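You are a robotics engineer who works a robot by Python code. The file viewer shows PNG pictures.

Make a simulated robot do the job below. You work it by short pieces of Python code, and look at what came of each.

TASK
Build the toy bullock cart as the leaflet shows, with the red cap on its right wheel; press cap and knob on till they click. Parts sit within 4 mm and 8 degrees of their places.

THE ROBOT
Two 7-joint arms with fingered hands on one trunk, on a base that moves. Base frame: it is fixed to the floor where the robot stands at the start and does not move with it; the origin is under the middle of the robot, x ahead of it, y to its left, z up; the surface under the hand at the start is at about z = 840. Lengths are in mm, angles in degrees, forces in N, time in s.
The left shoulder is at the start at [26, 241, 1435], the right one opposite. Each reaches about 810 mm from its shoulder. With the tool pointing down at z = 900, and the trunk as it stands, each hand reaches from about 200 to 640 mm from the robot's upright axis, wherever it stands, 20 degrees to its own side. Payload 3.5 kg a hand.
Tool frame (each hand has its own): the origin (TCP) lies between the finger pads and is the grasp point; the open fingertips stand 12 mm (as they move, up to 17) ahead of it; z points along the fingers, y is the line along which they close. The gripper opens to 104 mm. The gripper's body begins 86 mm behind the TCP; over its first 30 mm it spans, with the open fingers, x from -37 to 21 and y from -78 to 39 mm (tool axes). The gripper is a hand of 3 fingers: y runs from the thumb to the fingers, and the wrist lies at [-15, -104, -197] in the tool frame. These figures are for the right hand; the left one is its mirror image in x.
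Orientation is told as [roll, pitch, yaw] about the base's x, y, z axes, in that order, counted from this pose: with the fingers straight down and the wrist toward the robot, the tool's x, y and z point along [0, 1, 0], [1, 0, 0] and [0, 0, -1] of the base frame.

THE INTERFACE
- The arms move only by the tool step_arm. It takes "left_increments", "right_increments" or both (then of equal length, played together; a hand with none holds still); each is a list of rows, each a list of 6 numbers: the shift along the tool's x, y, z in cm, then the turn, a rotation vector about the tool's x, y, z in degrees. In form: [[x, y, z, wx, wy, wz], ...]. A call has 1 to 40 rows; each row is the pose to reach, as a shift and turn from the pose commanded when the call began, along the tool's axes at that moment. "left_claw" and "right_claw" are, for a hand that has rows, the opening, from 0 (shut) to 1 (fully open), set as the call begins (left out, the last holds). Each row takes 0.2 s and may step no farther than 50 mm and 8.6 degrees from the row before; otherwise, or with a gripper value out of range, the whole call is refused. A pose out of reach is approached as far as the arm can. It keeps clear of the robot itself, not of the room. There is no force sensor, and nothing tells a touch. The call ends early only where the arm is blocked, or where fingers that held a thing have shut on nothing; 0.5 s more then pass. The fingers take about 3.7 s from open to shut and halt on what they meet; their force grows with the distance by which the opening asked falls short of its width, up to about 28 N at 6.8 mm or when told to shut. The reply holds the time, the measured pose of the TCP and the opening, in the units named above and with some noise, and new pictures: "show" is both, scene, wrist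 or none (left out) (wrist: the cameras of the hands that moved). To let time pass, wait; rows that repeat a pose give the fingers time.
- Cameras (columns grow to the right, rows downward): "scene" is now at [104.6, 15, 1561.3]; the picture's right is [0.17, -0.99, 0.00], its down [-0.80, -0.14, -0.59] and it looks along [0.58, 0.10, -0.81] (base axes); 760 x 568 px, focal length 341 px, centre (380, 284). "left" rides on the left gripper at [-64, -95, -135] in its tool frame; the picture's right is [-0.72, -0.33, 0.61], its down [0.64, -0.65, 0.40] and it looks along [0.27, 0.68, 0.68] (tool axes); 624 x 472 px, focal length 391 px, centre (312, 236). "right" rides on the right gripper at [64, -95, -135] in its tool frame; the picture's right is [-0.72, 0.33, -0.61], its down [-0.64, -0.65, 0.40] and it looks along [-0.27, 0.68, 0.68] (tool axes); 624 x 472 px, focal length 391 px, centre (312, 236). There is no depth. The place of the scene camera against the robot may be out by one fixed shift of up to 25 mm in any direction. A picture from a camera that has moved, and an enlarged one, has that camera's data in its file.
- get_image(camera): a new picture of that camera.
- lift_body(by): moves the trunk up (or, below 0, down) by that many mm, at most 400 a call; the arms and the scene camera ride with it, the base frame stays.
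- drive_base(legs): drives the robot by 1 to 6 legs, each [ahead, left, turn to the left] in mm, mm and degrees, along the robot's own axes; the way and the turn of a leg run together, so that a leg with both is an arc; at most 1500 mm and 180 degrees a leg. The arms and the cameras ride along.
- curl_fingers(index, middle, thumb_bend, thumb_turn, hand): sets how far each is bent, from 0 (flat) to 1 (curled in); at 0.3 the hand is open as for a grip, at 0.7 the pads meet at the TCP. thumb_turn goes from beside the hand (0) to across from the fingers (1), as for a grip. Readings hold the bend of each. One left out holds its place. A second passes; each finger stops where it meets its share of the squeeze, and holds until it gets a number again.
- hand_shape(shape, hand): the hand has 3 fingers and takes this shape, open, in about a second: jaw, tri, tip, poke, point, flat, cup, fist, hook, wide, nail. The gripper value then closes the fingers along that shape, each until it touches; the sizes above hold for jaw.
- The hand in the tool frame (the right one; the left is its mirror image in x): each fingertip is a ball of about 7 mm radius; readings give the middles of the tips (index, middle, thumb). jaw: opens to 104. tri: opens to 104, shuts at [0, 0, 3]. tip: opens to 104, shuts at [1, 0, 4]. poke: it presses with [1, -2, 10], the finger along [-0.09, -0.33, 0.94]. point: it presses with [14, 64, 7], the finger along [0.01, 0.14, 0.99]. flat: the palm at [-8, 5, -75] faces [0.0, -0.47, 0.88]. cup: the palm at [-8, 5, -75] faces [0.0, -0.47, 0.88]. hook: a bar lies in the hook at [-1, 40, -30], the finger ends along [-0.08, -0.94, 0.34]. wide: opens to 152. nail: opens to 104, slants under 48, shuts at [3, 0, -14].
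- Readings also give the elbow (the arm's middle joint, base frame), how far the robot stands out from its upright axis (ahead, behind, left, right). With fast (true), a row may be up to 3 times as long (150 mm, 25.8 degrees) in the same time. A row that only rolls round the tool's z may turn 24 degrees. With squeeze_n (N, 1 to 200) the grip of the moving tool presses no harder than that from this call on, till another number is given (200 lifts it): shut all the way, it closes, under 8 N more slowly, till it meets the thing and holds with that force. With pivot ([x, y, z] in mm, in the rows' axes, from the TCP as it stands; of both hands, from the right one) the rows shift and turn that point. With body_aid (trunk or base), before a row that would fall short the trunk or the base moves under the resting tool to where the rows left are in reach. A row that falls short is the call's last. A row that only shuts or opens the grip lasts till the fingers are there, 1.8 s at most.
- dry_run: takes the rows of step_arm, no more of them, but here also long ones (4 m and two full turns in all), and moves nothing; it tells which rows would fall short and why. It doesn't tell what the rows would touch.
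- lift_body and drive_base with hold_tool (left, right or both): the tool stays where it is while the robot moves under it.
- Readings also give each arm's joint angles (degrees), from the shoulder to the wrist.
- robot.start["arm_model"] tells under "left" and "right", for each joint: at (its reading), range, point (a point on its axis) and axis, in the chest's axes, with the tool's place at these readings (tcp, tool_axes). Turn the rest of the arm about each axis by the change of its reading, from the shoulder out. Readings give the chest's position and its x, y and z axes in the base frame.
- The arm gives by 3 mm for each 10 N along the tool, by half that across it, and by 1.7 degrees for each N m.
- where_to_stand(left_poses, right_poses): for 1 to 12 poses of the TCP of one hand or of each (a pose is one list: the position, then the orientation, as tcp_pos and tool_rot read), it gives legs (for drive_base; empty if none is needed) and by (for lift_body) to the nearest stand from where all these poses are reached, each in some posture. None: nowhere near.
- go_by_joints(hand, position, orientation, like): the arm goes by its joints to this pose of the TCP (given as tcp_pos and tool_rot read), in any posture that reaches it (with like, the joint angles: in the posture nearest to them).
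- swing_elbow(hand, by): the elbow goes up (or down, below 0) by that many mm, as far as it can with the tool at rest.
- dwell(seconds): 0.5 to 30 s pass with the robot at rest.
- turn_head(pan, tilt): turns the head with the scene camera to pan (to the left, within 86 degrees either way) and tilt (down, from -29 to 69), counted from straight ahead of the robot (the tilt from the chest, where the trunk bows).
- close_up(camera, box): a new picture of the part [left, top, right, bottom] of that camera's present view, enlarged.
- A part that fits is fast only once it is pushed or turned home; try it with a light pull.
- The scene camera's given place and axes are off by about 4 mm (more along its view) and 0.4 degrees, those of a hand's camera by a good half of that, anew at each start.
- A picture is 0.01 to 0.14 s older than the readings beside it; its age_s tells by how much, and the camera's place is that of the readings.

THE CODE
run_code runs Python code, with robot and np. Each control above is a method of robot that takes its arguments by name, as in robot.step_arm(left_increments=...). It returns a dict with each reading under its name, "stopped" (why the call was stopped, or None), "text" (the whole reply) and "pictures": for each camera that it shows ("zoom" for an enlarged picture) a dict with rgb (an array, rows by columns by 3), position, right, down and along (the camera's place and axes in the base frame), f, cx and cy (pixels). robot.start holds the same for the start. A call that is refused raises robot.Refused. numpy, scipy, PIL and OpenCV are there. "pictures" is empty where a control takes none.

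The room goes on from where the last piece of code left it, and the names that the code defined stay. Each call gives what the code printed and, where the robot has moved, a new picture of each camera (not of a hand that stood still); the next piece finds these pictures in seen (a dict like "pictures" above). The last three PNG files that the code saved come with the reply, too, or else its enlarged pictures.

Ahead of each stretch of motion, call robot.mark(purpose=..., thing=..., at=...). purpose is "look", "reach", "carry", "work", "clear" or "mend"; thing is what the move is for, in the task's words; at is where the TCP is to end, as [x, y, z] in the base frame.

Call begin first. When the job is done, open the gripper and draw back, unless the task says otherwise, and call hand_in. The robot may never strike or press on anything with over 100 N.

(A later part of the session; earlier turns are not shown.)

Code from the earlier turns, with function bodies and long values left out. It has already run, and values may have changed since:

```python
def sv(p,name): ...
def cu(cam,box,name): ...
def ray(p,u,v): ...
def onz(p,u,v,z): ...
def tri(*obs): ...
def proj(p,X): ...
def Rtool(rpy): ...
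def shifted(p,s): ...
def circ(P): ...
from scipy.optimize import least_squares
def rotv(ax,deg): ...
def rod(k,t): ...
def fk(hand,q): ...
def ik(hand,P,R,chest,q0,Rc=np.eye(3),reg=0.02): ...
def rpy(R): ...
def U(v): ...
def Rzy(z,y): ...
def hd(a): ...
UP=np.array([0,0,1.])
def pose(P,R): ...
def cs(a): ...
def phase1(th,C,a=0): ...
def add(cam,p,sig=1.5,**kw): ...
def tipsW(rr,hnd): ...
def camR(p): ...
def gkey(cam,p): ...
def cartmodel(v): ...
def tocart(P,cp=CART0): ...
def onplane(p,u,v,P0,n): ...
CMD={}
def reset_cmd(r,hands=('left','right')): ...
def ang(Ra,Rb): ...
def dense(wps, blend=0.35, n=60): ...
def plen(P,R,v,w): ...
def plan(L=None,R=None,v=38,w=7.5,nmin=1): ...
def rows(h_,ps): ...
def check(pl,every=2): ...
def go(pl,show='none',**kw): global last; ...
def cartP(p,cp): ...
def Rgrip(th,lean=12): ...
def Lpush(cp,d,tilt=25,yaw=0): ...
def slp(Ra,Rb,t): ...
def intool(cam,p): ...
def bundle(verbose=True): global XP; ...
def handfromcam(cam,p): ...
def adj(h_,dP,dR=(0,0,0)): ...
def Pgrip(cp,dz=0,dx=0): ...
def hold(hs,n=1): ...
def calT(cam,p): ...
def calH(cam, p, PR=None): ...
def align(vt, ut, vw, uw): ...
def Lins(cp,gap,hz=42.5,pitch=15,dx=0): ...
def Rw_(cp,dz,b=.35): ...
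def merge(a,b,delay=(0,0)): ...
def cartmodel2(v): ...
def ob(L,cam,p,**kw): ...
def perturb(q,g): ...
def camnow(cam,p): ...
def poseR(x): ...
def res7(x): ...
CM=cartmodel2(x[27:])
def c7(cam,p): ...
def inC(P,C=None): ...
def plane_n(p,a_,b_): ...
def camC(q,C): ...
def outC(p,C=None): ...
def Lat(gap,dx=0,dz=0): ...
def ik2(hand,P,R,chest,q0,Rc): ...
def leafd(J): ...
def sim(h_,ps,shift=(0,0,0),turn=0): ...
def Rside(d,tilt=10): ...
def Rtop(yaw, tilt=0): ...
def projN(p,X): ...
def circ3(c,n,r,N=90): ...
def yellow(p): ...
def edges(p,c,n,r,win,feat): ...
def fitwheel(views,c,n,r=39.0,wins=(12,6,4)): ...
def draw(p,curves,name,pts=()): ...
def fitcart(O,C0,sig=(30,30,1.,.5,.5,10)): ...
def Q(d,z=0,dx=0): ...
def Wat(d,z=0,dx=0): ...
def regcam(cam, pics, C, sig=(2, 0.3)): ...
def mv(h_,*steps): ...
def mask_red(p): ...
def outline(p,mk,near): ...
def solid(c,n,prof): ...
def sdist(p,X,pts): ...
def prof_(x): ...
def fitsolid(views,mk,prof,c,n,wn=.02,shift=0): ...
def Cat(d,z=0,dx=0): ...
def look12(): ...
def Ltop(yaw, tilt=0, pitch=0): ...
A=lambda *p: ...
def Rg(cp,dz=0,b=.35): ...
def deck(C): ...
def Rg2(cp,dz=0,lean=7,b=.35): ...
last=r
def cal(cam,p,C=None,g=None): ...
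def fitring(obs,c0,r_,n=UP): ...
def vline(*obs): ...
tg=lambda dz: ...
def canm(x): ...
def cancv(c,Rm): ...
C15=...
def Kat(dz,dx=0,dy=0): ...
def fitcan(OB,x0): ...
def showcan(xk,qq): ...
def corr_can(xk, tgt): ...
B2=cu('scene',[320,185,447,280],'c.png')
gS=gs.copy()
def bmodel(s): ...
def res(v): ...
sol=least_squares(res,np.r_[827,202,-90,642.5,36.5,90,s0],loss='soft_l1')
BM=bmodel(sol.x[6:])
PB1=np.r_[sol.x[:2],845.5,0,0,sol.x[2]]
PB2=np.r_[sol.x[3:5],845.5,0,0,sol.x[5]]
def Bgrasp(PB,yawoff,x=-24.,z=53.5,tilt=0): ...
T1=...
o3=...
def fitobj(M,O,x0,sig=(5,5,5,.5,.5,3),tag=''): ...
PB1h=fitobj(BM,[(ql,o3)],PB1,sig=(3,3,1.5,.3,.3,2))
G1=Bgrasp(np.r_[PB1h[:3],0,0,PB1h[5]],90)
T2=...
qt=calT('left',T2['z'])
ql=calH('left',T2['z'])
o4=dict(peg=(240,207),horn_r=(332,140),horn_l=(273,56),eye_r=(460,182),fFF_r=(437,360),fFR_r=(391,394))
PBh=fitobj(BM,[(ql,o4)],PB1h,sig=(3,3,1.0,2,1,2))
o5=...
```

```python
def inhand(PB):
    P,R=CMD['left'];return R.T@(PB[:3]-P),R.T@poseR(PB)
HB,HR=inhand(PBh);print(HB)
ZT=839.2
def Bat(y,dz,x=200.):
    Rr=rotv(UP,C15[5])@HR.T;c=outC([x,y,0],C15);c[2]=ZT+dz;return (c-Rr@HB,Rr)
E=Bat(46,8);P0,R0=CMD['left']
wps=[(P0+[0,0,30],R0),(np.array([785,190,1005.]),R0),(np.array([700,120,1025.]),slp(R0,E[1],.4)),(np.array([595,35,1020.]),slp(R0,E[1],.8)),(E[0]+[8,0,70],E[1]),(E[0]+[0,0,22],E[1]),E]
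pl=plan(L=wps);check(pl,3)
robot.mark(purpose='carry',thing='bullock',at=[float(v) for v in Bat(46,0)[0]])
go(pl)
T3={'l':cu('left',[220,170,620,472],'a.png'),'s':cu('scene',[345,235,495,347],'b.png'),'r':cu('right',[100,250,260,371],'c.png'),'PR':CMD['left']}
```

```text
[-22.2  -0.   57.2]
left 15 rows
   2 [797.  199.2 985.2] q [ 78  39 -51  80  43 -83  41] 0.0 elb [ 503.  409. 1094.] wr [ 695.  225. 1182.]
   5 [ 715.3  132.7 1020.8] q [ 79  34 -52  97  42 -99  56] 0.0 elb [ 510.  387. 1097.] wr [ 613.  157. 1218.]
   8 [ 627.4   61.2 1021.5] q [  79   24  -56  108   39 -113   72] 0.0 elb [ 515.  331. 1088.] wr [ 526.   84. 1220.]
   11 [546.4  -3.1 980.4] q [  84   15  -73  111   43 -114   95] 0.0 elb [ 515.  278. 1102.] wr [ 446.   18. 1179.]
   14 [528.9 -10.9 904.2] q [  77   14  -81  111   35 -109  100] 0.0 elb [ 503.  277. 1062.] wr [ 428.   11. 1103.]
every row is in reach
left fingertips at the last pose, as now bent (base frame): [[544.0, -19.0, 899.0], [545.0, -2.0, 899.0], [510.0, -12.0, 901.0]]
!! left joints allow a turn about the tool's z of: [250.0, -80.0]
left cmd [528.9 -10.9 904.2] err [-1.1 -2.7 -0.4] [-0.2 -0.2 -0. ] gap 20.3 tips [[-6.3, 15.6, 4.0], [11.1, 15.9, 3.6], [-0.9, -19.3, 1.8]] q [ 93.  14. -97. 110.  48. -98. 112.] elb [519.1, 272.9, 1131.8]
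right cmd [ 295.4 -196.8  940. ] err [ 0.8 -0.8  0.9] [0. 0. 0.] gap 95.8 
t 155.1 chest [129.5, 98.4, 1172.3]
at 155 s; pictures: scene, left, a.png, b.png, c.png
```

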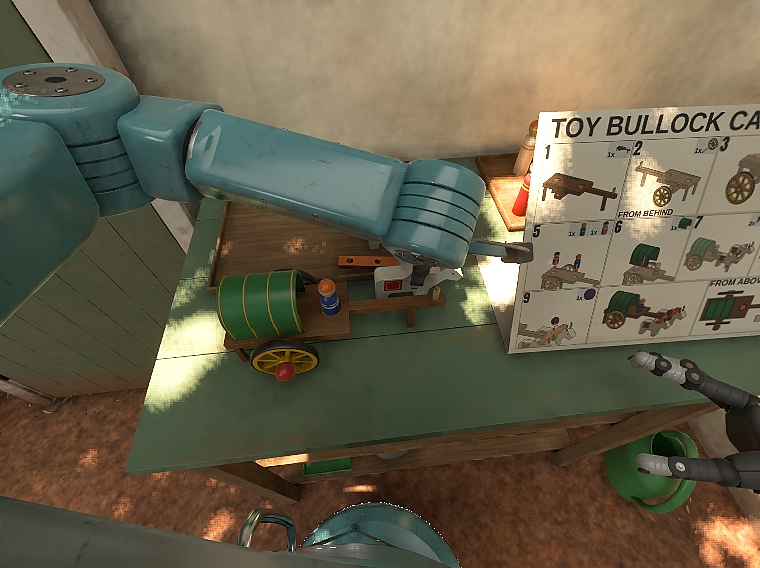

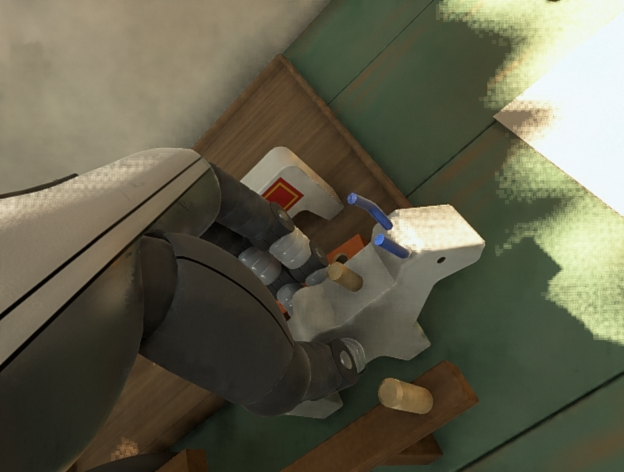

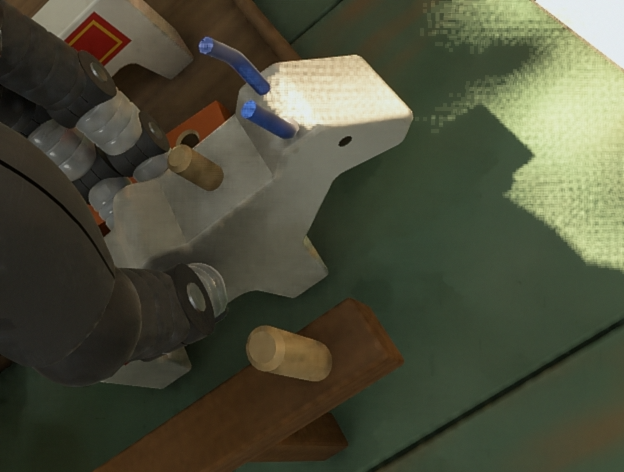

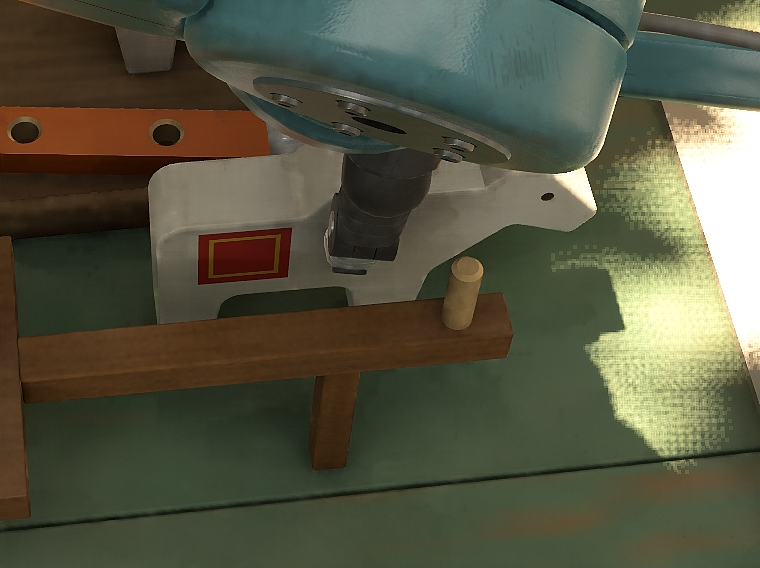

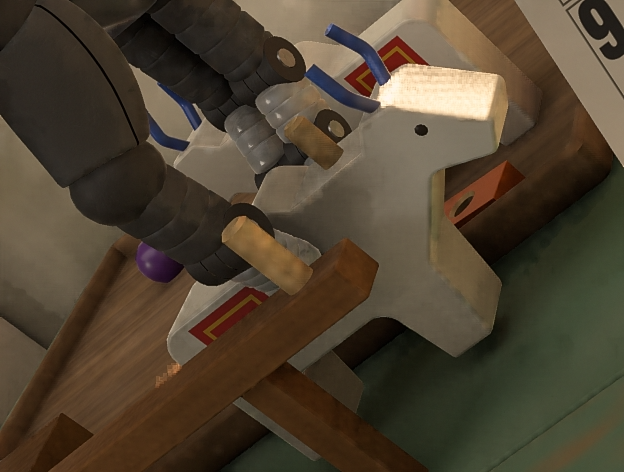

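```python
def polemodel(s):
    xt,hw,zt,zb,px,pz=s
    return dict(tL=np.array([xt,hw,zt]),tR=np.array([xt,-hw,zt]),tRb=np.array([xt,-hw,zb]),tLb=np.array([xt,hw,zb]),rL=np.array([84.9,hw,zt]),rR=np.array([84.9,-hw,zt]),rRb=np.array([84.9,-hw,zb]),ppeg=np.array([px,0,pz]))
p0=np.array([214,7,64.9,53.5,200,87.8]);sB=sol.x[6:].copy()
def bundle(V,xb0,free=True,sigb=(6,6,4,2,1.5,3)):
    # V: list of (camera, cart obs, bullock obs, sig); bullock pose in the cart frame
    n=len(V)
    def res(v):
        xb=v[:6];PM={**CM,**polemodel(v[6:12])};M=bmodel(v[12:27]);out=[]
        for i,(q,oc,ob,sg) in enumerate(V):
            g=v[27+6*i:33+6*i];qq=perturb(q,g)
            out+=[(proj(qq,outC(PM[k],C15))-uv)/1.5 for k,uv in oc.items()]+[(proj(qq,outC(outC(M[k],xb),C15))-uv)/1.5 for k,uv in ob.items()]
        pri=[(xb-xb0)/np.array(sigb),(v[6:12]-p0)/(1.5 if free else .05),(v[12:27]-sB)/(.6 if free else .05)]+[v[27+6*i:33+6*i]/np.r_[[V[i][3][0]]*3,[V[i][3][1]]*3] for i in range(n)]
        return np.r_[np.concatenate(out),np.concatenate(pri)]
    s=least_squares(res,np.r_[xb0,p0,sB,np.zeros(6*n)],loss='soft_l1');v=s.x
    sd=np.sqrt(np.diag(np.linalg.inv(s.jac.T@s.jac)))
    print('bull',np.round(v[:6],2).tolist(),'sd',np.round(sd[:6],2).tolist(),'\npole',np.round(v[6:12],1).tolist(),'\nshape',np.round(v[12:27],1).tolist(),'\ncams',np.round(v[27:],2).tolist(),'\nres',np.round(s.fun[:-len(v)]*1.5,1).tolist())
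    print('peg top - pole peg top',np.round(outC(bmodel(v[12:27])['peg'],v[:6])-polemodel(v[6:12])['ppeg'],2).tolist())
    return v
V=[(cal('scene',T3['s']),dict(ppeg=(467,268),tL=(503,293),tR=(513,335),tRb=(508,358),rL=(19,338),rR=(21,380),rRb=(25,403),dFL=(11,237),dFR=(27,494)),dict(bTR_r=(199,236),bTF_r=(292,228),bBF_r=(288,278),bBR_r=(199,285),eye_r=(548,196)),(1,.15)),
(calH('left',T3['l']),dict(ppeg=(263,349),tL=(351,298),tR=(393,355),tRb=(404,361)),dict(peg=(179,158),horn_r=(248,109),horn_l=(205,46),eye_r=(345,141),fFF_r=(328,273),fFR_r=(294,298),fRF_r=(192,367),fRR_r=(165,388)),(3,.3)),
(calH('right',T3['r']),dict(ppeg=(234,229),tL=(348,238),tR=(335,274),tRb=(365,302),tLb=(379,264),dFL=(63,413)),dict(peg=(293,125),horn_r=(311,70),horn_l=(330,30),eye_r=(421,130),fFF_r=(492,333),fFR_r=(456,357),bTR_r=(189,331),bTF_r=(247,288)),(3,.3))]
v=bundle(V,np.array([200,46,6,0,0,0.]))
# yoke hole spacing
qy=perturb(cal('scene',B2),gS)
H=[onz(qy,*uv,855.7) for uv in ((179,452),(346,455),(514,458))];print(H,np.linalg.norm(H[0]-H[1]),np.linalg.norm(H[2]-H[1]))
print([onz(qy,*uv,855.7) for uv in ((117,424),(578,433),(580,488),(111,479))],onz(qy,114,501,845.5))
```

```text
bull [201.88, 49.44, 4.29, 0.4, -0.19, -0.16] sd [0.54, 0.94, 0.58, 0.51, 0.33, 0.34] 
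pole [213.8, 6.8, 64.9, 54.2, 199.6, 87.9] 
shape [12.0, -65.4, -39.8, 57.1, 32.9, 31.8, 61.3, -75.6, -61.6, -16.8, -2.5, 81.9, 23.0, 10.9, 93.6] 
cams [-0.34, 0.09, 0.11, 0.02, -0.05, -0.02, 2.18, -2.12, -0.54, -0.0, 0.03, 0.04, 0.89, -2.06, 1.15, 0.02, -0.19, -0.09] 
res [0.0, 0.3, -0.5, 0.2, 0.8, 0.5, -0.5, -0.6, -0.8, -0.6, 0.1, 1.3, -0.9, -0.3, 0.6, -0.7, 1.9, 1.6, 0.6, -0.5, -0.5, -0.6, -0.9, -0.5, -0.1, 0.4, 0.4, -0.0, 0.9, -0.3, -0.8, -1.0, -4.6, 0.9, 0.6, 0.5, -0.5, -0.2, 0.9, 0.3, 0.8, -0.1, -0.9, -0.3, 1.0, -0.5, 0.1, -1.0, 1.1, 0.9, -1.2, 0.5, -1.5, 0.4, 0.1, 1.1, 1.0, -2.3, 2.8, -4.3, -0.3, 0.6, -0.6, -0.2, 0.0, -0.1, -1.1, -0.2, -1.2, 0.1, 0.8, 0.9, -0.7, -0.4, -0.3, 1.8, 0.1, 1.5, 3.9, -4.0]
peg top - pole peg top [1.98, 48.87, -1.65]
[array([605.8,  73.2, 855.7]), array([597.9,  28.1, 855.7]), array([589.9, -17.3, 855.7])] 45.83046145235654 46.01912249017358
[array([618.5,  89.2, 855.7]), array([596.1, -36.5, 855.7]), array([576.9, -32.8, 855.7]), array([599.1,  92.4, 855.7])] [599.7  92.5 845.5]
at 155 s; pictures: none, as the robot has not moved
```

```python
sB=v[12:27].copy();p0=v[6:12].copy();BM=bmodel(sB)
Rc=poseR(C15);d=Rc@np.array([-2.1,-3.0,0])
go(plan(L=mv('left',d+[0,0,-3.5],d+[0,0,-6.2])['left'],v=3))
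T4={'l':cu('left',[220,170,620,472],'a.png'),'s':cu('scene',[345,235,495,347],'b.png'),'r':cu('right',[100,250,260,371],'c.png'),'PR':CMD['left']}
```

```text
!! left joints allow a turn about the tool's z of: [250.0, -80.0]
left cmd [525.9  -8.6 898. ] err [-0.2 -2.8 -1. ] [-0.1 -0.3  0.3] gap 20.3 tips [[-6.3, 15.6, 4.0], [11.1, 15.9, 3.6], [-0.9, -19.3, 1.8]] q [ 92.  14. -97. 111.  47. -98. 113.] elb [519.6, 270.1, 1129.0]
right cmd [ 295.4 -196.8  940. ] err [ 0.8 -0.9  0.8] [0. 0. 0.] gap 95.8 
t 156.2 chest [129.4, 98.2, 1172.3]
at 156 s; pictures: scene, left, a.png, b.png, c.png
```

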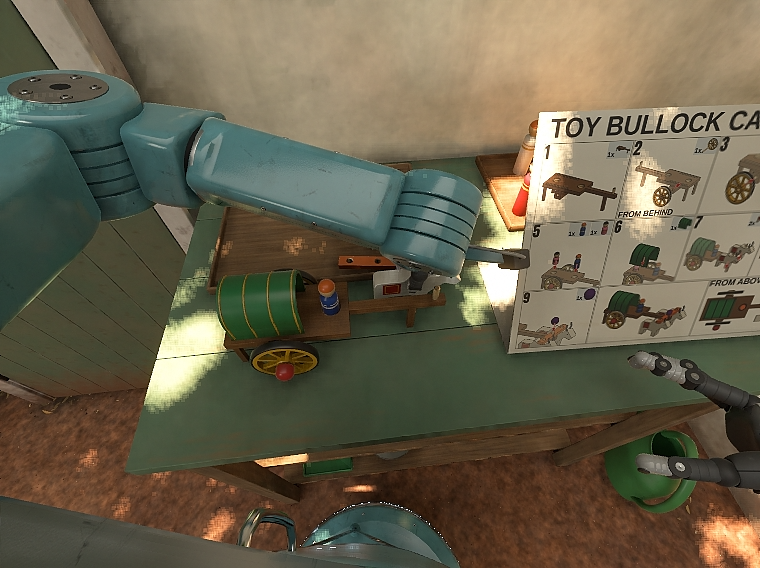

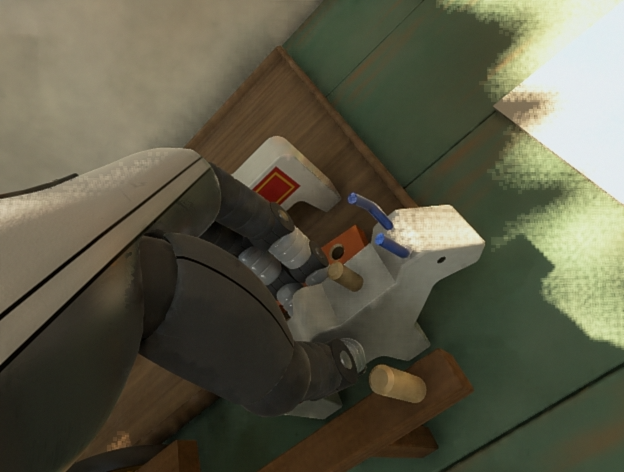

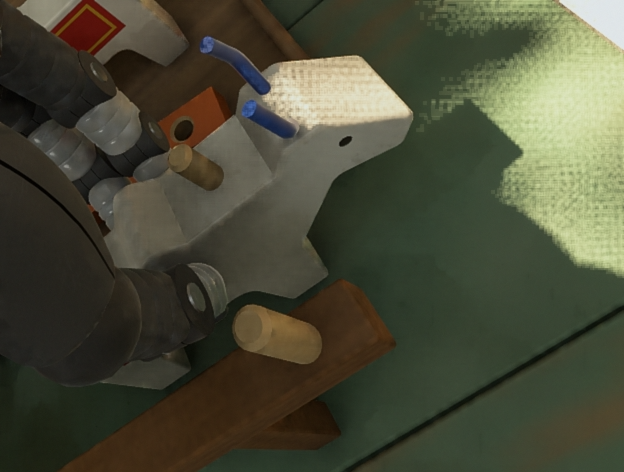

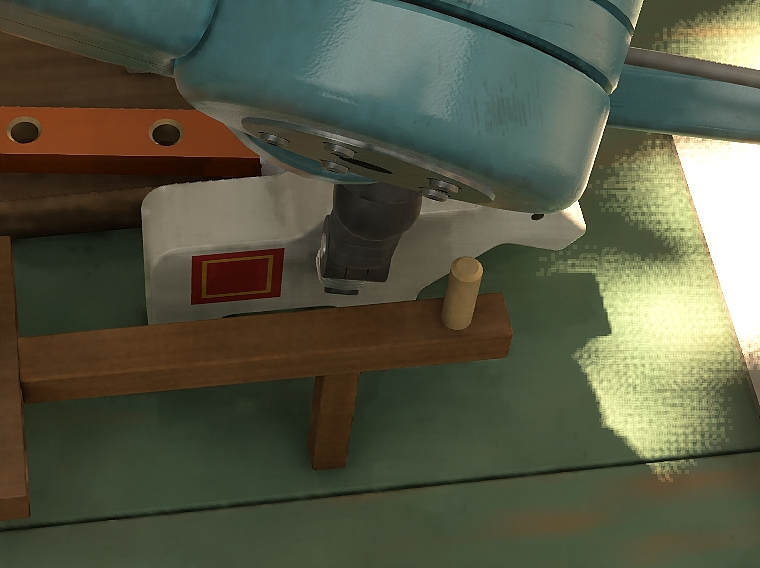

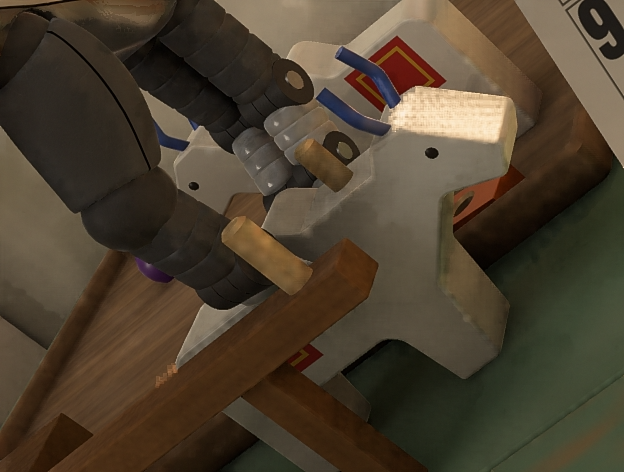

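```python
OCs=dict(ppeg=(467,268),tL=(503,293),tR=(513,335),tRb=(508,358),rL=(19,338),rR=(21,380),rRb=(25,403),dFL=(11,237),dFR=(27,494))
OCr=dict(ppeg=(234,229),tL=(348,238),tR=(335,274),tRb=(365,302),tLb=(379,264),dFL=(63,413))
V=[(cal('scene',T4['s']),OCs,dict(bTR_r=(192,256),bTF_r=(284,248),bBF_r=(280,297),bBR_r=(191,305),eye_r=(538,215.5)),(1,.15)),
(calH('left',T4['l']),dict(ppeg=(249,327),tL=(345,279),tR=(386,337),tRb=(397,344)),dict(peg=(179,158),horn_r=(248,109),horn_l=(206,46),eye_r=(345,141),fFF_r=(328,274),fFR_r=(294,299),fRF_r=(191,368),fRR_r=(165,389)),(3,.3)),
(calH('right',T4['r']),OCr,dict(peg=(303,149),horn_r=(323,94),horn_l=(340,51),eye_r=(432,153),fFF_r=(500,354),fFR_r=(465,380),bBF_r=(323,355)),(3,.3))]
v=bundle(V,np.array([200,46,-2,0,0,0.]))
qs=perturb(V[0][0],v[27:33])
print('prop foot',[inC(onplane(qs,*uv,outC([0,-y,0],C15),Rc[:,1]),C15) for uv in ((313,469),(346,467)) for y in (4.5,5,)])
```

```text
bull [199.38, 47.73, -2.11, 0.37, -0.06, 0.12] sd [0.53, 0.78, 0.59, 0.49, 0.33, 0.36] 
pole [213.8, 6.8, 64.8, 54.3, 199.6, 88.1] 
shape [12.2, -65.4, -39.7, 57.1, 33.2, 31.9, 61.4, -75.3, -61.7, -16.8, -2.6, 81.8, 23.1, 11.0, 93.4] 
cams [-0.37, 0.15, 0.04, 0.02, -0.05, -0.02, 2.94, -2.14, -0.42, 0.04, -0.06, -0.11, 1.02, -2.01, 1.51, -0.04, -0.15, -0.06] 
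res [0.0, -0.0, -0.6, 0.3, 0.8, 0.7, -0.5, -0.6, -0.8, -0.5, 0.1, 1.5, -1.0, -0.2, 0.6, -0.7, 1.9, 1.7, -0.2, 0.2, -0.3, -0.2, -0.4, -0.9, 0.3, -0.6, 0.5, 0.1, 2.3, 0.8, -3.0, -1.0, -5.3, 0.3, 0.7, 0.2, -0.1, -0.2, 1.4, -0.1, 0.2, -0.2, -0.8, -0.3, 0.4, -0.3, -0.1, -1.0, 1.6, 1.3, -0.7, 0.3, -2.0, 0.0, 0.2, 1.1, 1.2, -2.2, 2.8, -4.4, -0.3, 0.4, -0.5, -0.2, 0.6, -1.0, -1.7, -0.5, -0.6, 1.9, 0.2, 0.7, -0.2, 0.3, -0.5, 0.2, 1.5, 0.8]
peg top - pole peg top [-0.3, 47.21, -8.41]
prop foot [array([165.3,  -4.5,  -1.4]), array([165.2,  -5. ,  -0.5]), array([175.1,  -4.5,  -2.1]), array([174.9,  -5. ,  -1.2])]
at 156 s; pictures: none, as the robot has not moved
```

```python
go(mv('left',Rc@np.array([0.2,-0.9,-0.2])))
robot.mark(purpose='clear',thing='bullock',at=[float(x) for x in CMD['left'][0]+[0,0,40]])
go(hold(['left']),left_claw=0.285)
G2=Bgrasp(PB2,-90);P0,R0=CMD['left']
off=np.array([-1.5,1.0,0.5])
pl=plan(L=[(P0+[0,0,32],R0),(P0+[15,3,50],R0),(G2[0]+off+[-25,-3,48],G2[1]),(G2[0]+off+[0,0,36],G2[1])],v=28)
print([np.round(p[0]) for p in pl['left']])
go({'left':pl['left'][:2]})
robot.mark(purpose='reach',thing='bullock',at=[float(x) for x in G2[0]])
go({'left':pl['left'][2:]},left_claw=0.40)
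T5={'l':cu('left',[260,200,620,472],'a.png'),'s':cu('scene',[345,235,495,347],'b.png'),'r':cu('right',[100,250,260,371],'c.png'),'PR':CMD['left']}
```

```text
!! left joints allow a turn about the tool's z of: [250.0, -80.0]
left cmd [525.   -8.8 897.8] err [ 0.8 -1.7 -1.4] [-0.1 -0.3  0.3] gap 20.3 tips [[-6.3, 15.6, 4.0], [11.1, 15.9, 3.6], [-0.9, -19.3, 1.8]] q [ 92.  14. -97. 111.  47. -98. 113.] elb [519.6, 270.1, 1129.0]
right cmd [ 295.4 -196.8  940. ] err [ 0.8 -0.8  0.8] [0. 0. 0.] gap 95.8 
t 156.7 chest [129.5, 98.3, 1172.3]
!! left joints allow a turn about the tool's z of: [250.0, -80.0]
left cmd [525.   -8.8 897.8] err [ 0.5 -1.8 -1.5] [-0.1 -0.3  0.3] gap 29.5 tips [[-6.3, 22.1, 3.8], [11.6, 21.7, 4.2], [-0.4, -23.2, 3.2]] q [ 92.  14. -97. 111.  47. -98. 113.] elb [519.6, 270.1, 1129.0]
right cmd [ 295.4 -196.8  940. ] err [ 0.7 -0.8  0.8] [0. 0. 0.] gap 95.8 
t 157.9 chest [129.4, 98.3, 1172.3]
[array([525.,  -9., 910.]), array([528.,  -8., 933.]), array([547.,  -5., 947.]), array([570.,   0., 949.]), array([594.,   5., 950.]), array([617.,   9., 949.]), array([634.,  11., 943.]), array([642.,  12., 939.])]
!! left joints allow a turn about the tool's z of: [250.0, -80.0]
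left cmd [528.3  -8.1 933.2] err [ 1.3 -2.  -0.7] [-0.1 -0.3  0.3] gap 30.0 tips [[-6.3, 22.1, 3.8], [11.6, 21.7, 4.2], [-0.4, -23.2, 3.2]] q [  96.   15.  -94.  112.   51. -100.  112.] elb [523.2, 275.5, 1147.3]
right cmd [ 295.4 -196.8  940. ] err [ 0.7 -0.7  0.9] [0. 0. 0.] gap 95.8 
t 158.7 chest [129.2, 98.4, 1172.6]
!! left joints allow a turn about the tool's z of: [140.0, -90.0]
left cmd [642.5  12.4 939.2] err [ 0.2 -0.2  0.2] [-0.2 -0.1  0.2] gap 40.5 tips [[-5.9, 28.1, 4.6], [11.2, 28.2, 3.9], [-0.5, -29.1, 3.2]] q [ 97.  21. -94.  96.  51. -87.  94.] elb [526.4, 311.5, 1156.3]
right cmd [ 295.4 -196.8  940. ] err [ 0.8 -0.8  0.9] [0. 0. 0.] gap 95.8 
t 160.4 chest [129.3, 99.3, 1172.6]
at 160 s; pictures: scene, left, a.png, b.png, c.png
```

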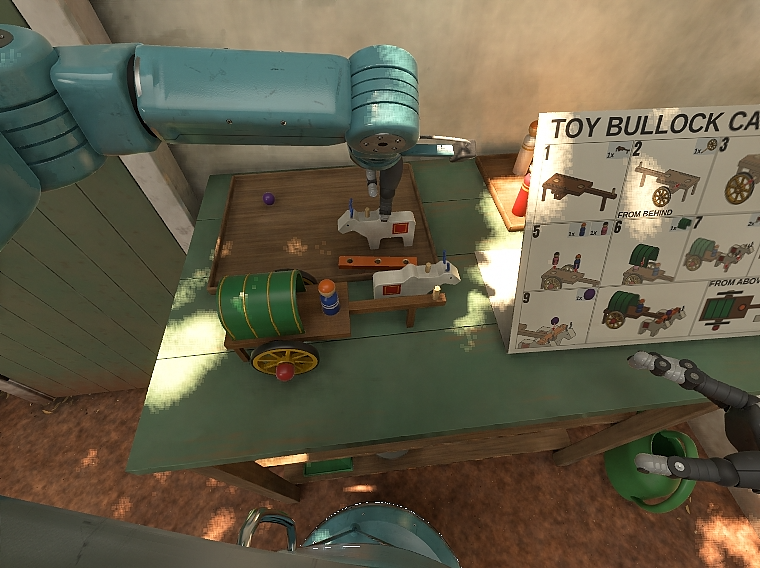

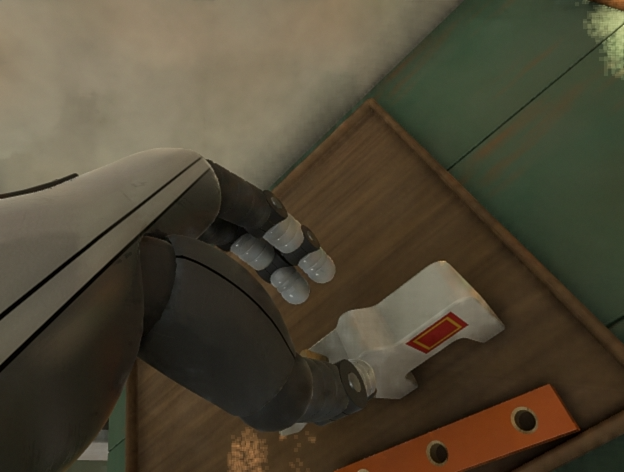

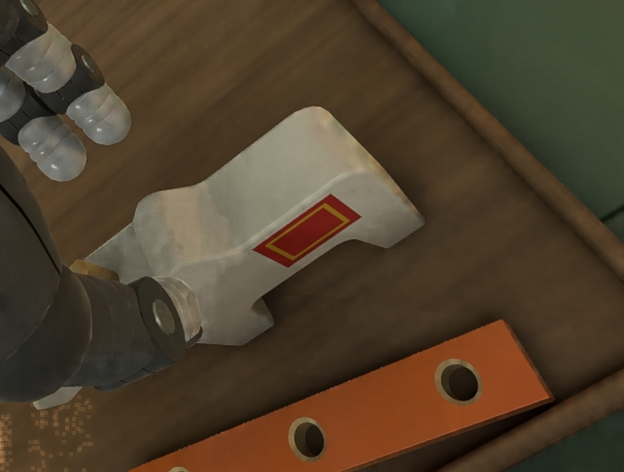

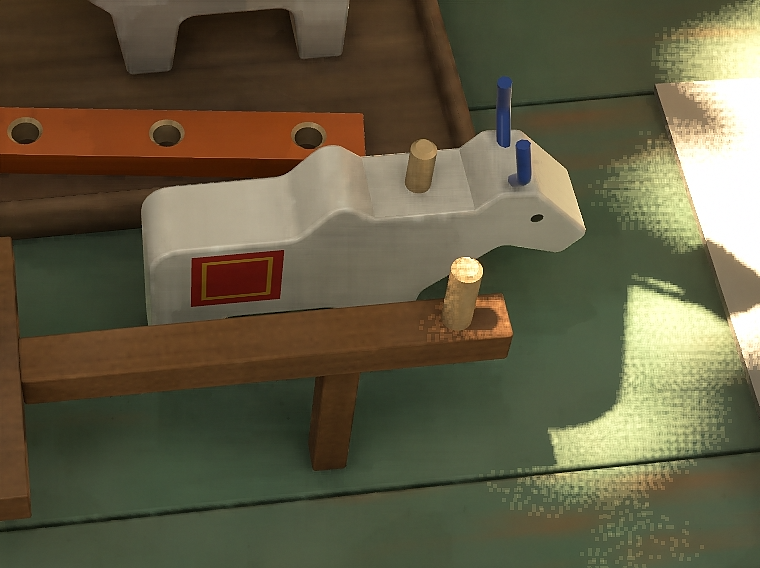

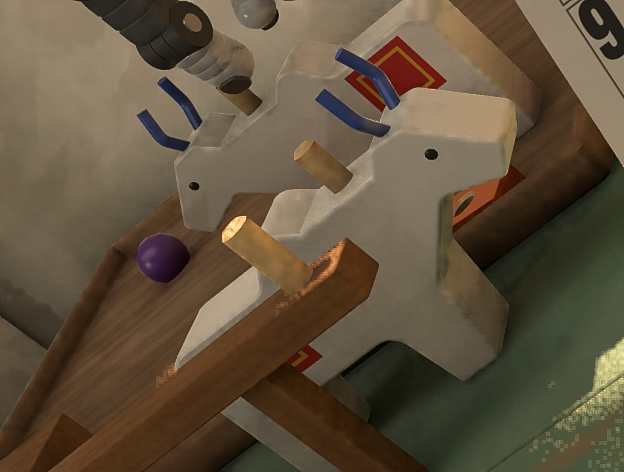

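```python
OCs2={k:(u,w+.6) for k,(u,w) in OCs.items()}
V=[(cal('scene',T5['s']),OCs2,dict(bTR_r=(192,258),bTF_r=(284,250),bBF_r=(280,299),bBR_r=(191,307),eye_r=(537,218),peg=(423,149),horn_r=(524,145),horn_l=(504,82)),(1,.15)),
(calH('right',T5['r']),OCr,dict(peg=(303,151),horn_r=(322,95),horn_l=(340,53),eye_r=(431,154),fFF_r=(499,355),fFR_r=(464,381),bBF_r=(322,356)),(3,.3))]
v=bundle(V,np.array([200,46,-1.9,0,0,0.]),sigb=(6,6,.3,.15,.15,3))
qs=perturb(V[0][0],v[27:33])
print('bases',[inC(onz(qs,*uv,outC([200,0,64.9],C15)[2]),C15) for uv in ((418,182),(457,317))])
ql=calH('left',T5['l'])
o6=dict(bTF_l=(252,250),bTR_l=(331,193),bBR_l=(362,216),bBF_l=(288,268),fRR_l=(426,223),fRF_l=(389,249),fFR_l=(275,325),fFF_l=(243,346))
PB2h=fitobj(BM,[(ql,o6)],PB2+[0,0,.5,0,0,0],sig=(3,3,1.2,.3,.3,2))
print('yoke',[onz(ql,*uv,856) for uv in ((307,438),(458,381),(503,320),(544,400))],'rim',[onz(ql,*uv,846) for uv in ((440,472),(552,402),(620,366))])
Y1=cu('scene',[320,215,447,310],'a.png')
```

```text
bull [199.09, 46.85, -1.97, 0.01, -0.01, 0.53] sd [0.43, 0.43, 0.27, 0.15, 0.14, 0.39] 
pole [213.8, 6.9, 65.1, 54.3, 199.9, 87.9] 
shape [12.0, -65.3, -39.5, 57.2, 33.3, 31.9, 61.3, -75.6, -61.6, -16.5, -2.4, 81.4, 23.2, 11.2, 93.1] 
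cams [-0.43, 0.08, 0.14, 0.04, -0.04, -0.03, 1.15, -2.24, 1.94, -0.1, -0.13, -0.03] 
res [0.4, 0.6, -1.5, -0.3, 0.1, 0.9, -1.3, -0.1, -0.9, -1.3, 0.1, 1.5, -0.9, 0.1, 0.7, -0.3, 1.9, 1.5, -0.2, 0.6, -0.3, -0.3, -0.4, -0.7, 0.2, 0.0, -0.2, -1.1, 1.5, -0.4, 0.2, -0.1, 0.8, -0.2, -0.5, 0.1, -0.3, 0.5, 0.5, -2.0, 2.5, -3.9, -0.4, 0.2, -0.4, -0.1, 0.3, -1.0, -0.8, -0.0, -0.4, 1.1, 0.2, 0.4, -0.0, 0.4, -0.4, 0.5, 0.8, 0.8]
peg top - pole peg top [-0.85, 46.84, -8.5]
bases [array([199. ,  46.8,  64.7]), array([200.5,   0.8,  64.9])]
 [642.57, 37.19, 846.39, -0.08, 0.12, 87.76] res [0.4, -1.0, -1.0, 0.2, 0.3, 0.6, 1.9, -1.1, -0.2, 0.8, -1.0, 0.2, 0.8, -0.5, -0.7, 0.9]
yoke [array([595.7,  27.6, 856. ]), array([587.2, -17.7, 856. ]), array([593.1, -37.1, 856. ]), array([574.1, -31.9, 856. ])] rim [array([573.9,   2.6, 846. ]), array([574. , -32.3, 846. ]), array([573. , -50.9, 846. ])]
at 160 s; pictures: a.png
```

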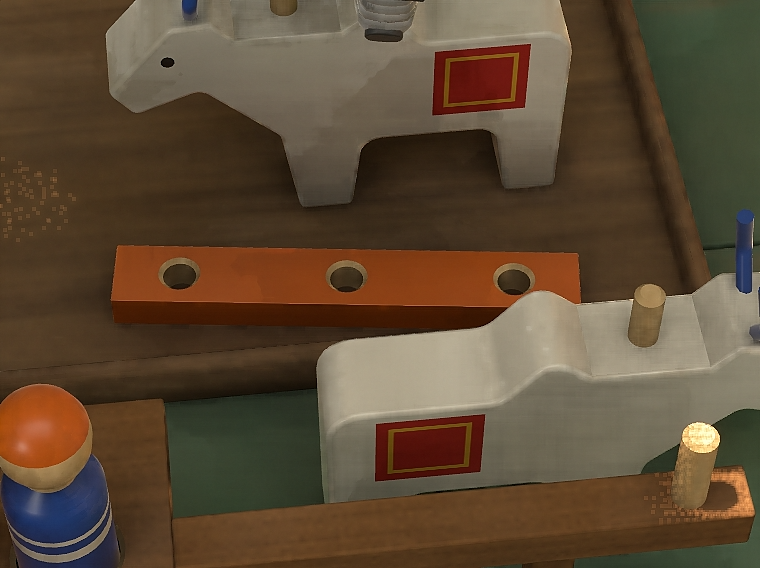

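```python
sB=v[12:27].copy();p0=v[6:12].copy();BM=bmodel(sB);XB1=v[:6].copy()
G2=Bgrasp(np.r_[PB2h[:3],0,0,PB2h[5]],-90);G2=(G2[0]+[1.0,0,0],G2[1])
go(plan(L=[(G2[0]+[0,0,22],G2[1]),G2],v=20))
go(hold(['left']),left_claw=0,squeeze_n=10)
T6={'l':cu('left',[220,170,580,442],'a.png'),'s':cu('scene',[320,185,447,280],'b.png'),'PR':CMD['left']}
HB,HR=inhand(PB2h);E=Bat(-46,8,200.7);P0,R0=CMD['left']
wps=[(P0+[0,0,30],R0),(np.array([640,14,985.]),Ltop(-25)),(np.array([590,15,1020.]),Ltop(-75)),(np.array([515,5,1020.]),Ltop(-130)),(E[0]+[6,0,108],Ltop(-176)),(E[0]+[0,0,60],E[1]),E]
pl=plan(L=wps);check(pl,3)
```

```text
!! left joints allow a turn about the tool's z of: [140.0, -90.0]
left cmd [642.5  10.9 903.6] err [ 0.8 -0.2 -0.8] [ 0.   0.  -0.1] gap 40.5 tips [[-5.9, 28.1, 4.6], [11.2, 28.2, 3.9], [-0.5, -29.1, 3.2]] q [ 93.  20. -96.  95.  47. -85.  95.] elb [524.3, 305.6, 1137.4]
right cmd [ 295.4 -196.8  940. ] err [ 0.7 -0.8  0.8] [0. 0. 0.] gap 95.8 
t 161.6 chest [129.4, 99.3, 1172.6]
!! left joints allow a turn about the tool's z of: [140.0, -90.0]
left cmd [642.5  10.9 903.6] err [ 0.6 -0.3 -0.7] [ 0.   0.  -0.1] gap 18.2 tips [[-5.3, 13.2, 4.8], [10.7, 15.4, 4.1], [1.0, -20.5, 2.8]] q [ 93.  20. -96.  95.  47. -85.  95.] elb [524.3, 305.6, 1137.4]
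right cmd [ 295.4 -196.8  940. ] err [ 0.7 -0.8  0.8] [0. 0. 0.] gap 95.8 
t 163.4 chest [129.4, 99.3, 1172.6]
left 28 rows
   2 [641.   12.8 965.5] q [ 99  26 -92 100  54 -80  79] 0.0 elb [ 525.  336. 1171.] wr [ 545.   57. 1163.]
   5 [626.2  14.3 994.4] q [101  32 -89 104  63 -69  56] 0.0 elb [ 522.  369. 1181.] wr [ 554.   91. 1192.]
   8 [ 603.8   14.7 1010.1] q [101  36 -86 104  76 -62  28] 0.0 elb [ 518.  388. 1181.] wr [ 567.  113. 1207.]
   11 [ 578.    13.2 1019. ] q [ 99  36 -81 101  92 -62  -1] 0.0 elb [ 518.  388. 1173.] wr [ 581.  119. 1216.]
   14 [ 548.     9.4 1020. ] q [ 96  33 -77  96 104 -68 -26] 0.0 elb [ 522.  371. 1162.] wr [ 591.  106. 1217.]
   17 [ 516.7    5.3 1019.4] q [ 94  27 -75  92 113 -77 -46] 0.0 elb [ 525.  342. 1154.] wr [ 593.   78. 1217.]
   20 [ 482.     1.  1016.6] q [ 94  20 -74  88 118 -87 -63] 0.0 elb [ 525.  306. 1150.] wr [ 580.   39. 1214.]
   23 [ 446.6   -3.2 1008.5] q [ 93  13 -75  85 120 -97 -77] 0.0 elb [ 520.  266. 1146.] wr [ 552.   -5. 1206.]
   26 [435.1  -3.9 918.9] q [ 85  10 -81  84 113 -95 -89] 0.0 elb [ 510.  255. 1101.] wr [ 539.  -23. 1116.]
   27 [435.1  -3.9 904.3] q [ 84  10 -82  83 112 -94 -91] 0.0 elb [ 509.  255. 1094.] wr [ 539.  -23. 1102.]
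left hand would fall short: row 26, 27, 28 (row 26: joint 2, 7 at its end (1 is at the shoulder); short by 11.0 mm and 99.0 degrees; another posture of the arm reaches the last pose; with body_aid the robot looks for a place from which the rows are in reach)
left fingertips at the last pose, as now bent (base frame): [[422.0, 1.0, 898.0], [419.0, -16.0, 899.0], [455.0, -6.0, 900.0]]
at 163 s; pictures: scene, left, a.png, b.png
```

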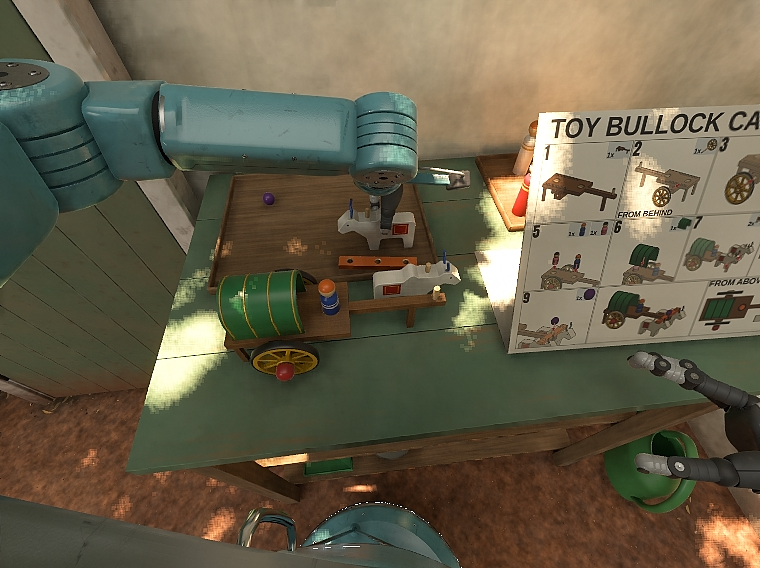

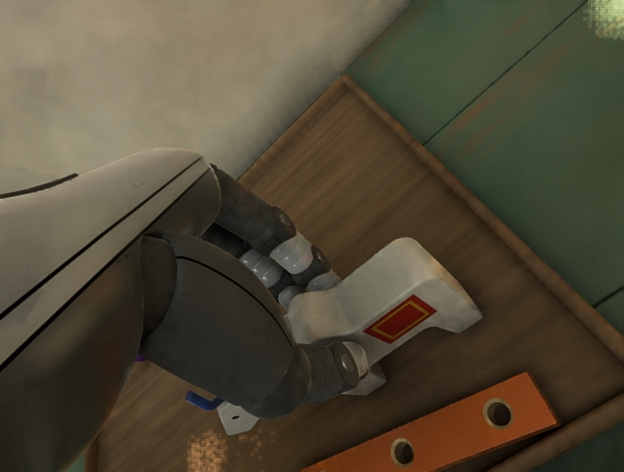

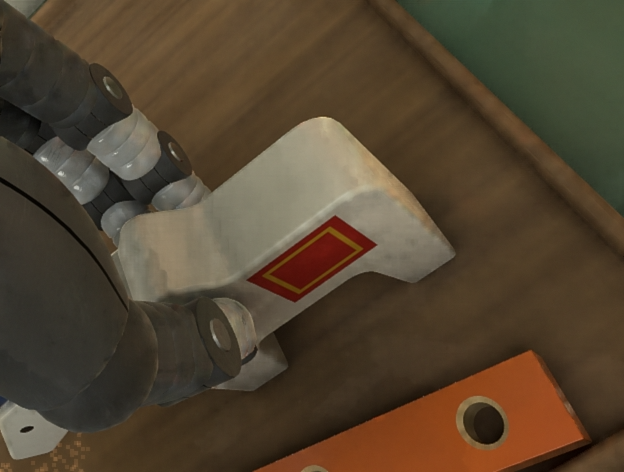

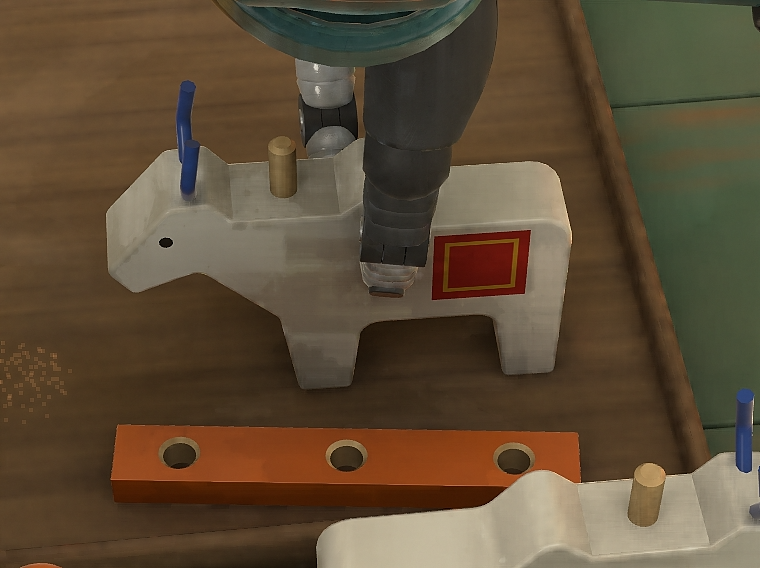

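```python
print([j['range'] for j in robot.start['arm_model']['left']['joints']] if 'joints' in robot.start['arm_model']['left'] else robot.start['arm_model']['left'])
ql=calH('left',T6['l'])
o7=dict(bTF_l=(247,279),bTR_l=(335,215),bBR_l=(377,245),bBF_l=(295,303),fRR_l=(456,255),fRF_l=(416,284),fFR_l=(289,367),fFF_l=(252,392),eye_l=(27,429))
PBh=fitobj(BM,[(ql,o7)],PB2h,sig=(3,3,1.,2,1,2))
def dr(pl): print(robot.dry_run(**{h_+'_increments':rows(h_,ps) for h_,ps in pl.items()})['text'].split('\n')[0])
HB,HR=inhand(PBh);E=Bat(-46,8,200.7);print(E)
for i,p in enumerate(pl['left'][21:]): print(i+22,p[0],np.degrees(np.arctan2(p[1][1,1],p[1][0,1])))
dr({'left':pl['left'][:25]})
for vv in (38,25):
  for zz in (108,95):
    wps=[(P0+[0,0,30],R0),(np.array([640,14,985.]),Ltop(-25)),(np.array([590,15,1015.]),Ltop(-75)),(np.array([515,5,1012.]),Ltop(-130)),(E[0]+[6,0,zz],Ltop(-176)),(E[0]+[0,0,60],E[1]),E]
    p_=plan(L=wps,v=vv);print(vv,zz,len(p_['left']));dr(p_)
```

```text
{'at': [16.44, 39.46, -4.13, 117.67, 34.31, -88.45, 20.16], 'range': [[-66.0, 170.0], [-23.0, 147.0], [-147.0, 147.0], [2.0, 144.0], [-164.0, 164.0], [-115.0, 115.0], [-172.0, 172.0]], 'point': [[20.0, 173.5, 0.0], [20.0, 240.5, 0.0], [39.8, 298.0, -67.0], [113.8, 430.6, -216.5], [199.7, 415.3, -182.7], [343.1, 350.1, -77.6], [376.8, 350.1, -121.0]], 'axis': [[0.0, -1.0, 0.0], [0.9591, 0.0, 0.283], [-0.2185, -0.6355, 0.7405], [0.1103, -0.7701, -0.6283], [-0.7572, 0.3444, -0.555], [-0.2718, -0.9388, -0.2117], [-0.6142, -0.0001, 0.7891]], 'slides': [False, False, False, False, False, False, False], 'tcp': [450.6, 335.1, -273.2], 'tool_axes': [[-0.0001, 1.0, 0.0001], [0.9999, 0.0001, 0.0156], [0.0156, 0.0001, -0.9999]]}
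 [642.13, 37.96, 846.45, -0.12, 0.1, 86.39] res [-0.9, 0.6, -0.0, -0.1, 0.8, -0.7, 0.4, -1.3, 0.6, 0.9, -1.9, 0.1, -0.4, 0.5, 0.4, -0.5, 0.4, 0.3]
(array([434. ,  -3.2, 904.3]), array([[-0., -1.,  0.],
       [-1.,  0., -0.],
       [ 0., -0., -1.]]))
22 [ 470.1   -0.4 1015.3] -157.9667939038535
23 [ 458.2   -1.9 1013.5] -165.41988863307986
24 [ 446.6   -3.2 1008.5] -172.8729712975481
25 [437.8  -3.9 985.6] -179.61454736092418
26 [435.1  -3.9 947.9] 177.54974496370411
27 [435.1  -3.9 918.9] 177.5219717012286
28 [435.1  -3.9 904.3] 177.5219717012286
every row is in reach
38 108 28
every row is in reach
38 95 28
every row is in reach
25 108 30
every row is in reach
25 95 30
every row is in reach
at 163 s; pictures: scene
```

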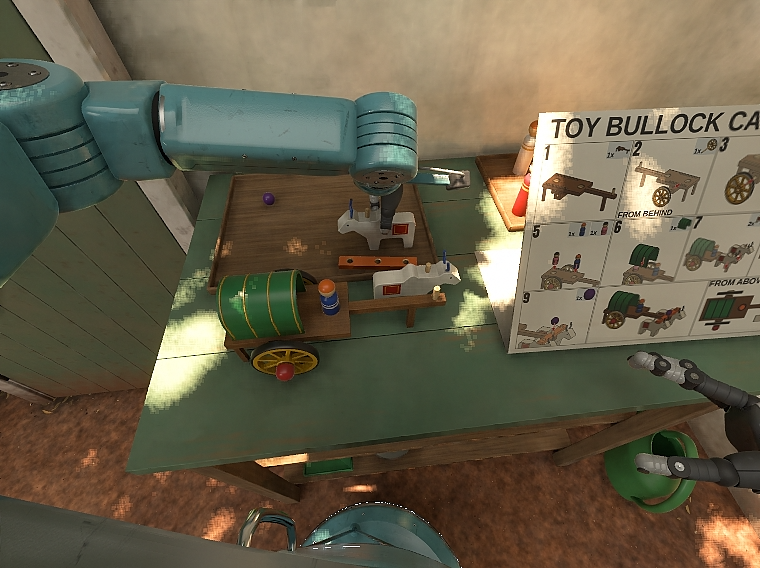

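```python
wps=[(P0+[0,0,30],R0),(np.array([640,14,985.]),Ltop(-25)),(np.array([590,15,1016.]),Ltop(-75)),(np.array([515,5,1014.]),Ltop(-130)),(E[0]+[4,0,100],Ltop(-176)),(E[0]+[-1,0,60],E[1]),(E[0]+[-1,0,0],E[1])]
pl=plan(L=wps);rw=np.array(rows('left',pl['left']));print(np.abs(np.diff(rw[:,3:],axis=0)).max(),np.linalg.norm(rw[:,3:],axis=1).max())
assert np.abs(np.diff(rw[:,3:],axis=0)).max()<8.5
robot.mark(purpose='carry',thing='bullock',at=[float(x) for x in Bat(-46,0,200.7)[0]])
go(pl)
T7={'l':cu('left',[220,170,620,472],'a.png'),'s':cu('scene',[345,235,515,362],'b.png'),'r':cu('right',[100,250,300,401],'c.png'),'PR':CMD['left']}
```

```text
7.396000000000015 178.86847896837497
!! left joints allow a turn about the tool's z of: [100.0, -220.0]
left cmd [433.   -3.2 904.3] err [ 1.  -1.4  0.2] [ 0.  -0.1  0.3] gap 16.8 tips [[-6.7, 13.2, 5.2], [10.2, 14.5, 4.1], [-0.4, -20.7, 2.4]] q [ 86.  11. -84.  84. 113. -91. -89.] elb [510.8, 256.3, 1098.3]
right cmd [ 295.4 -196.8  940. ] err [ 0.8 -0.7  0.8] [0. 0. 0.] gap 95.8 
t 169.5 chest [129.9, 98.8, 1171.6]
at 169 s; pictures: scene, left, a.png, b.png, c.png
```

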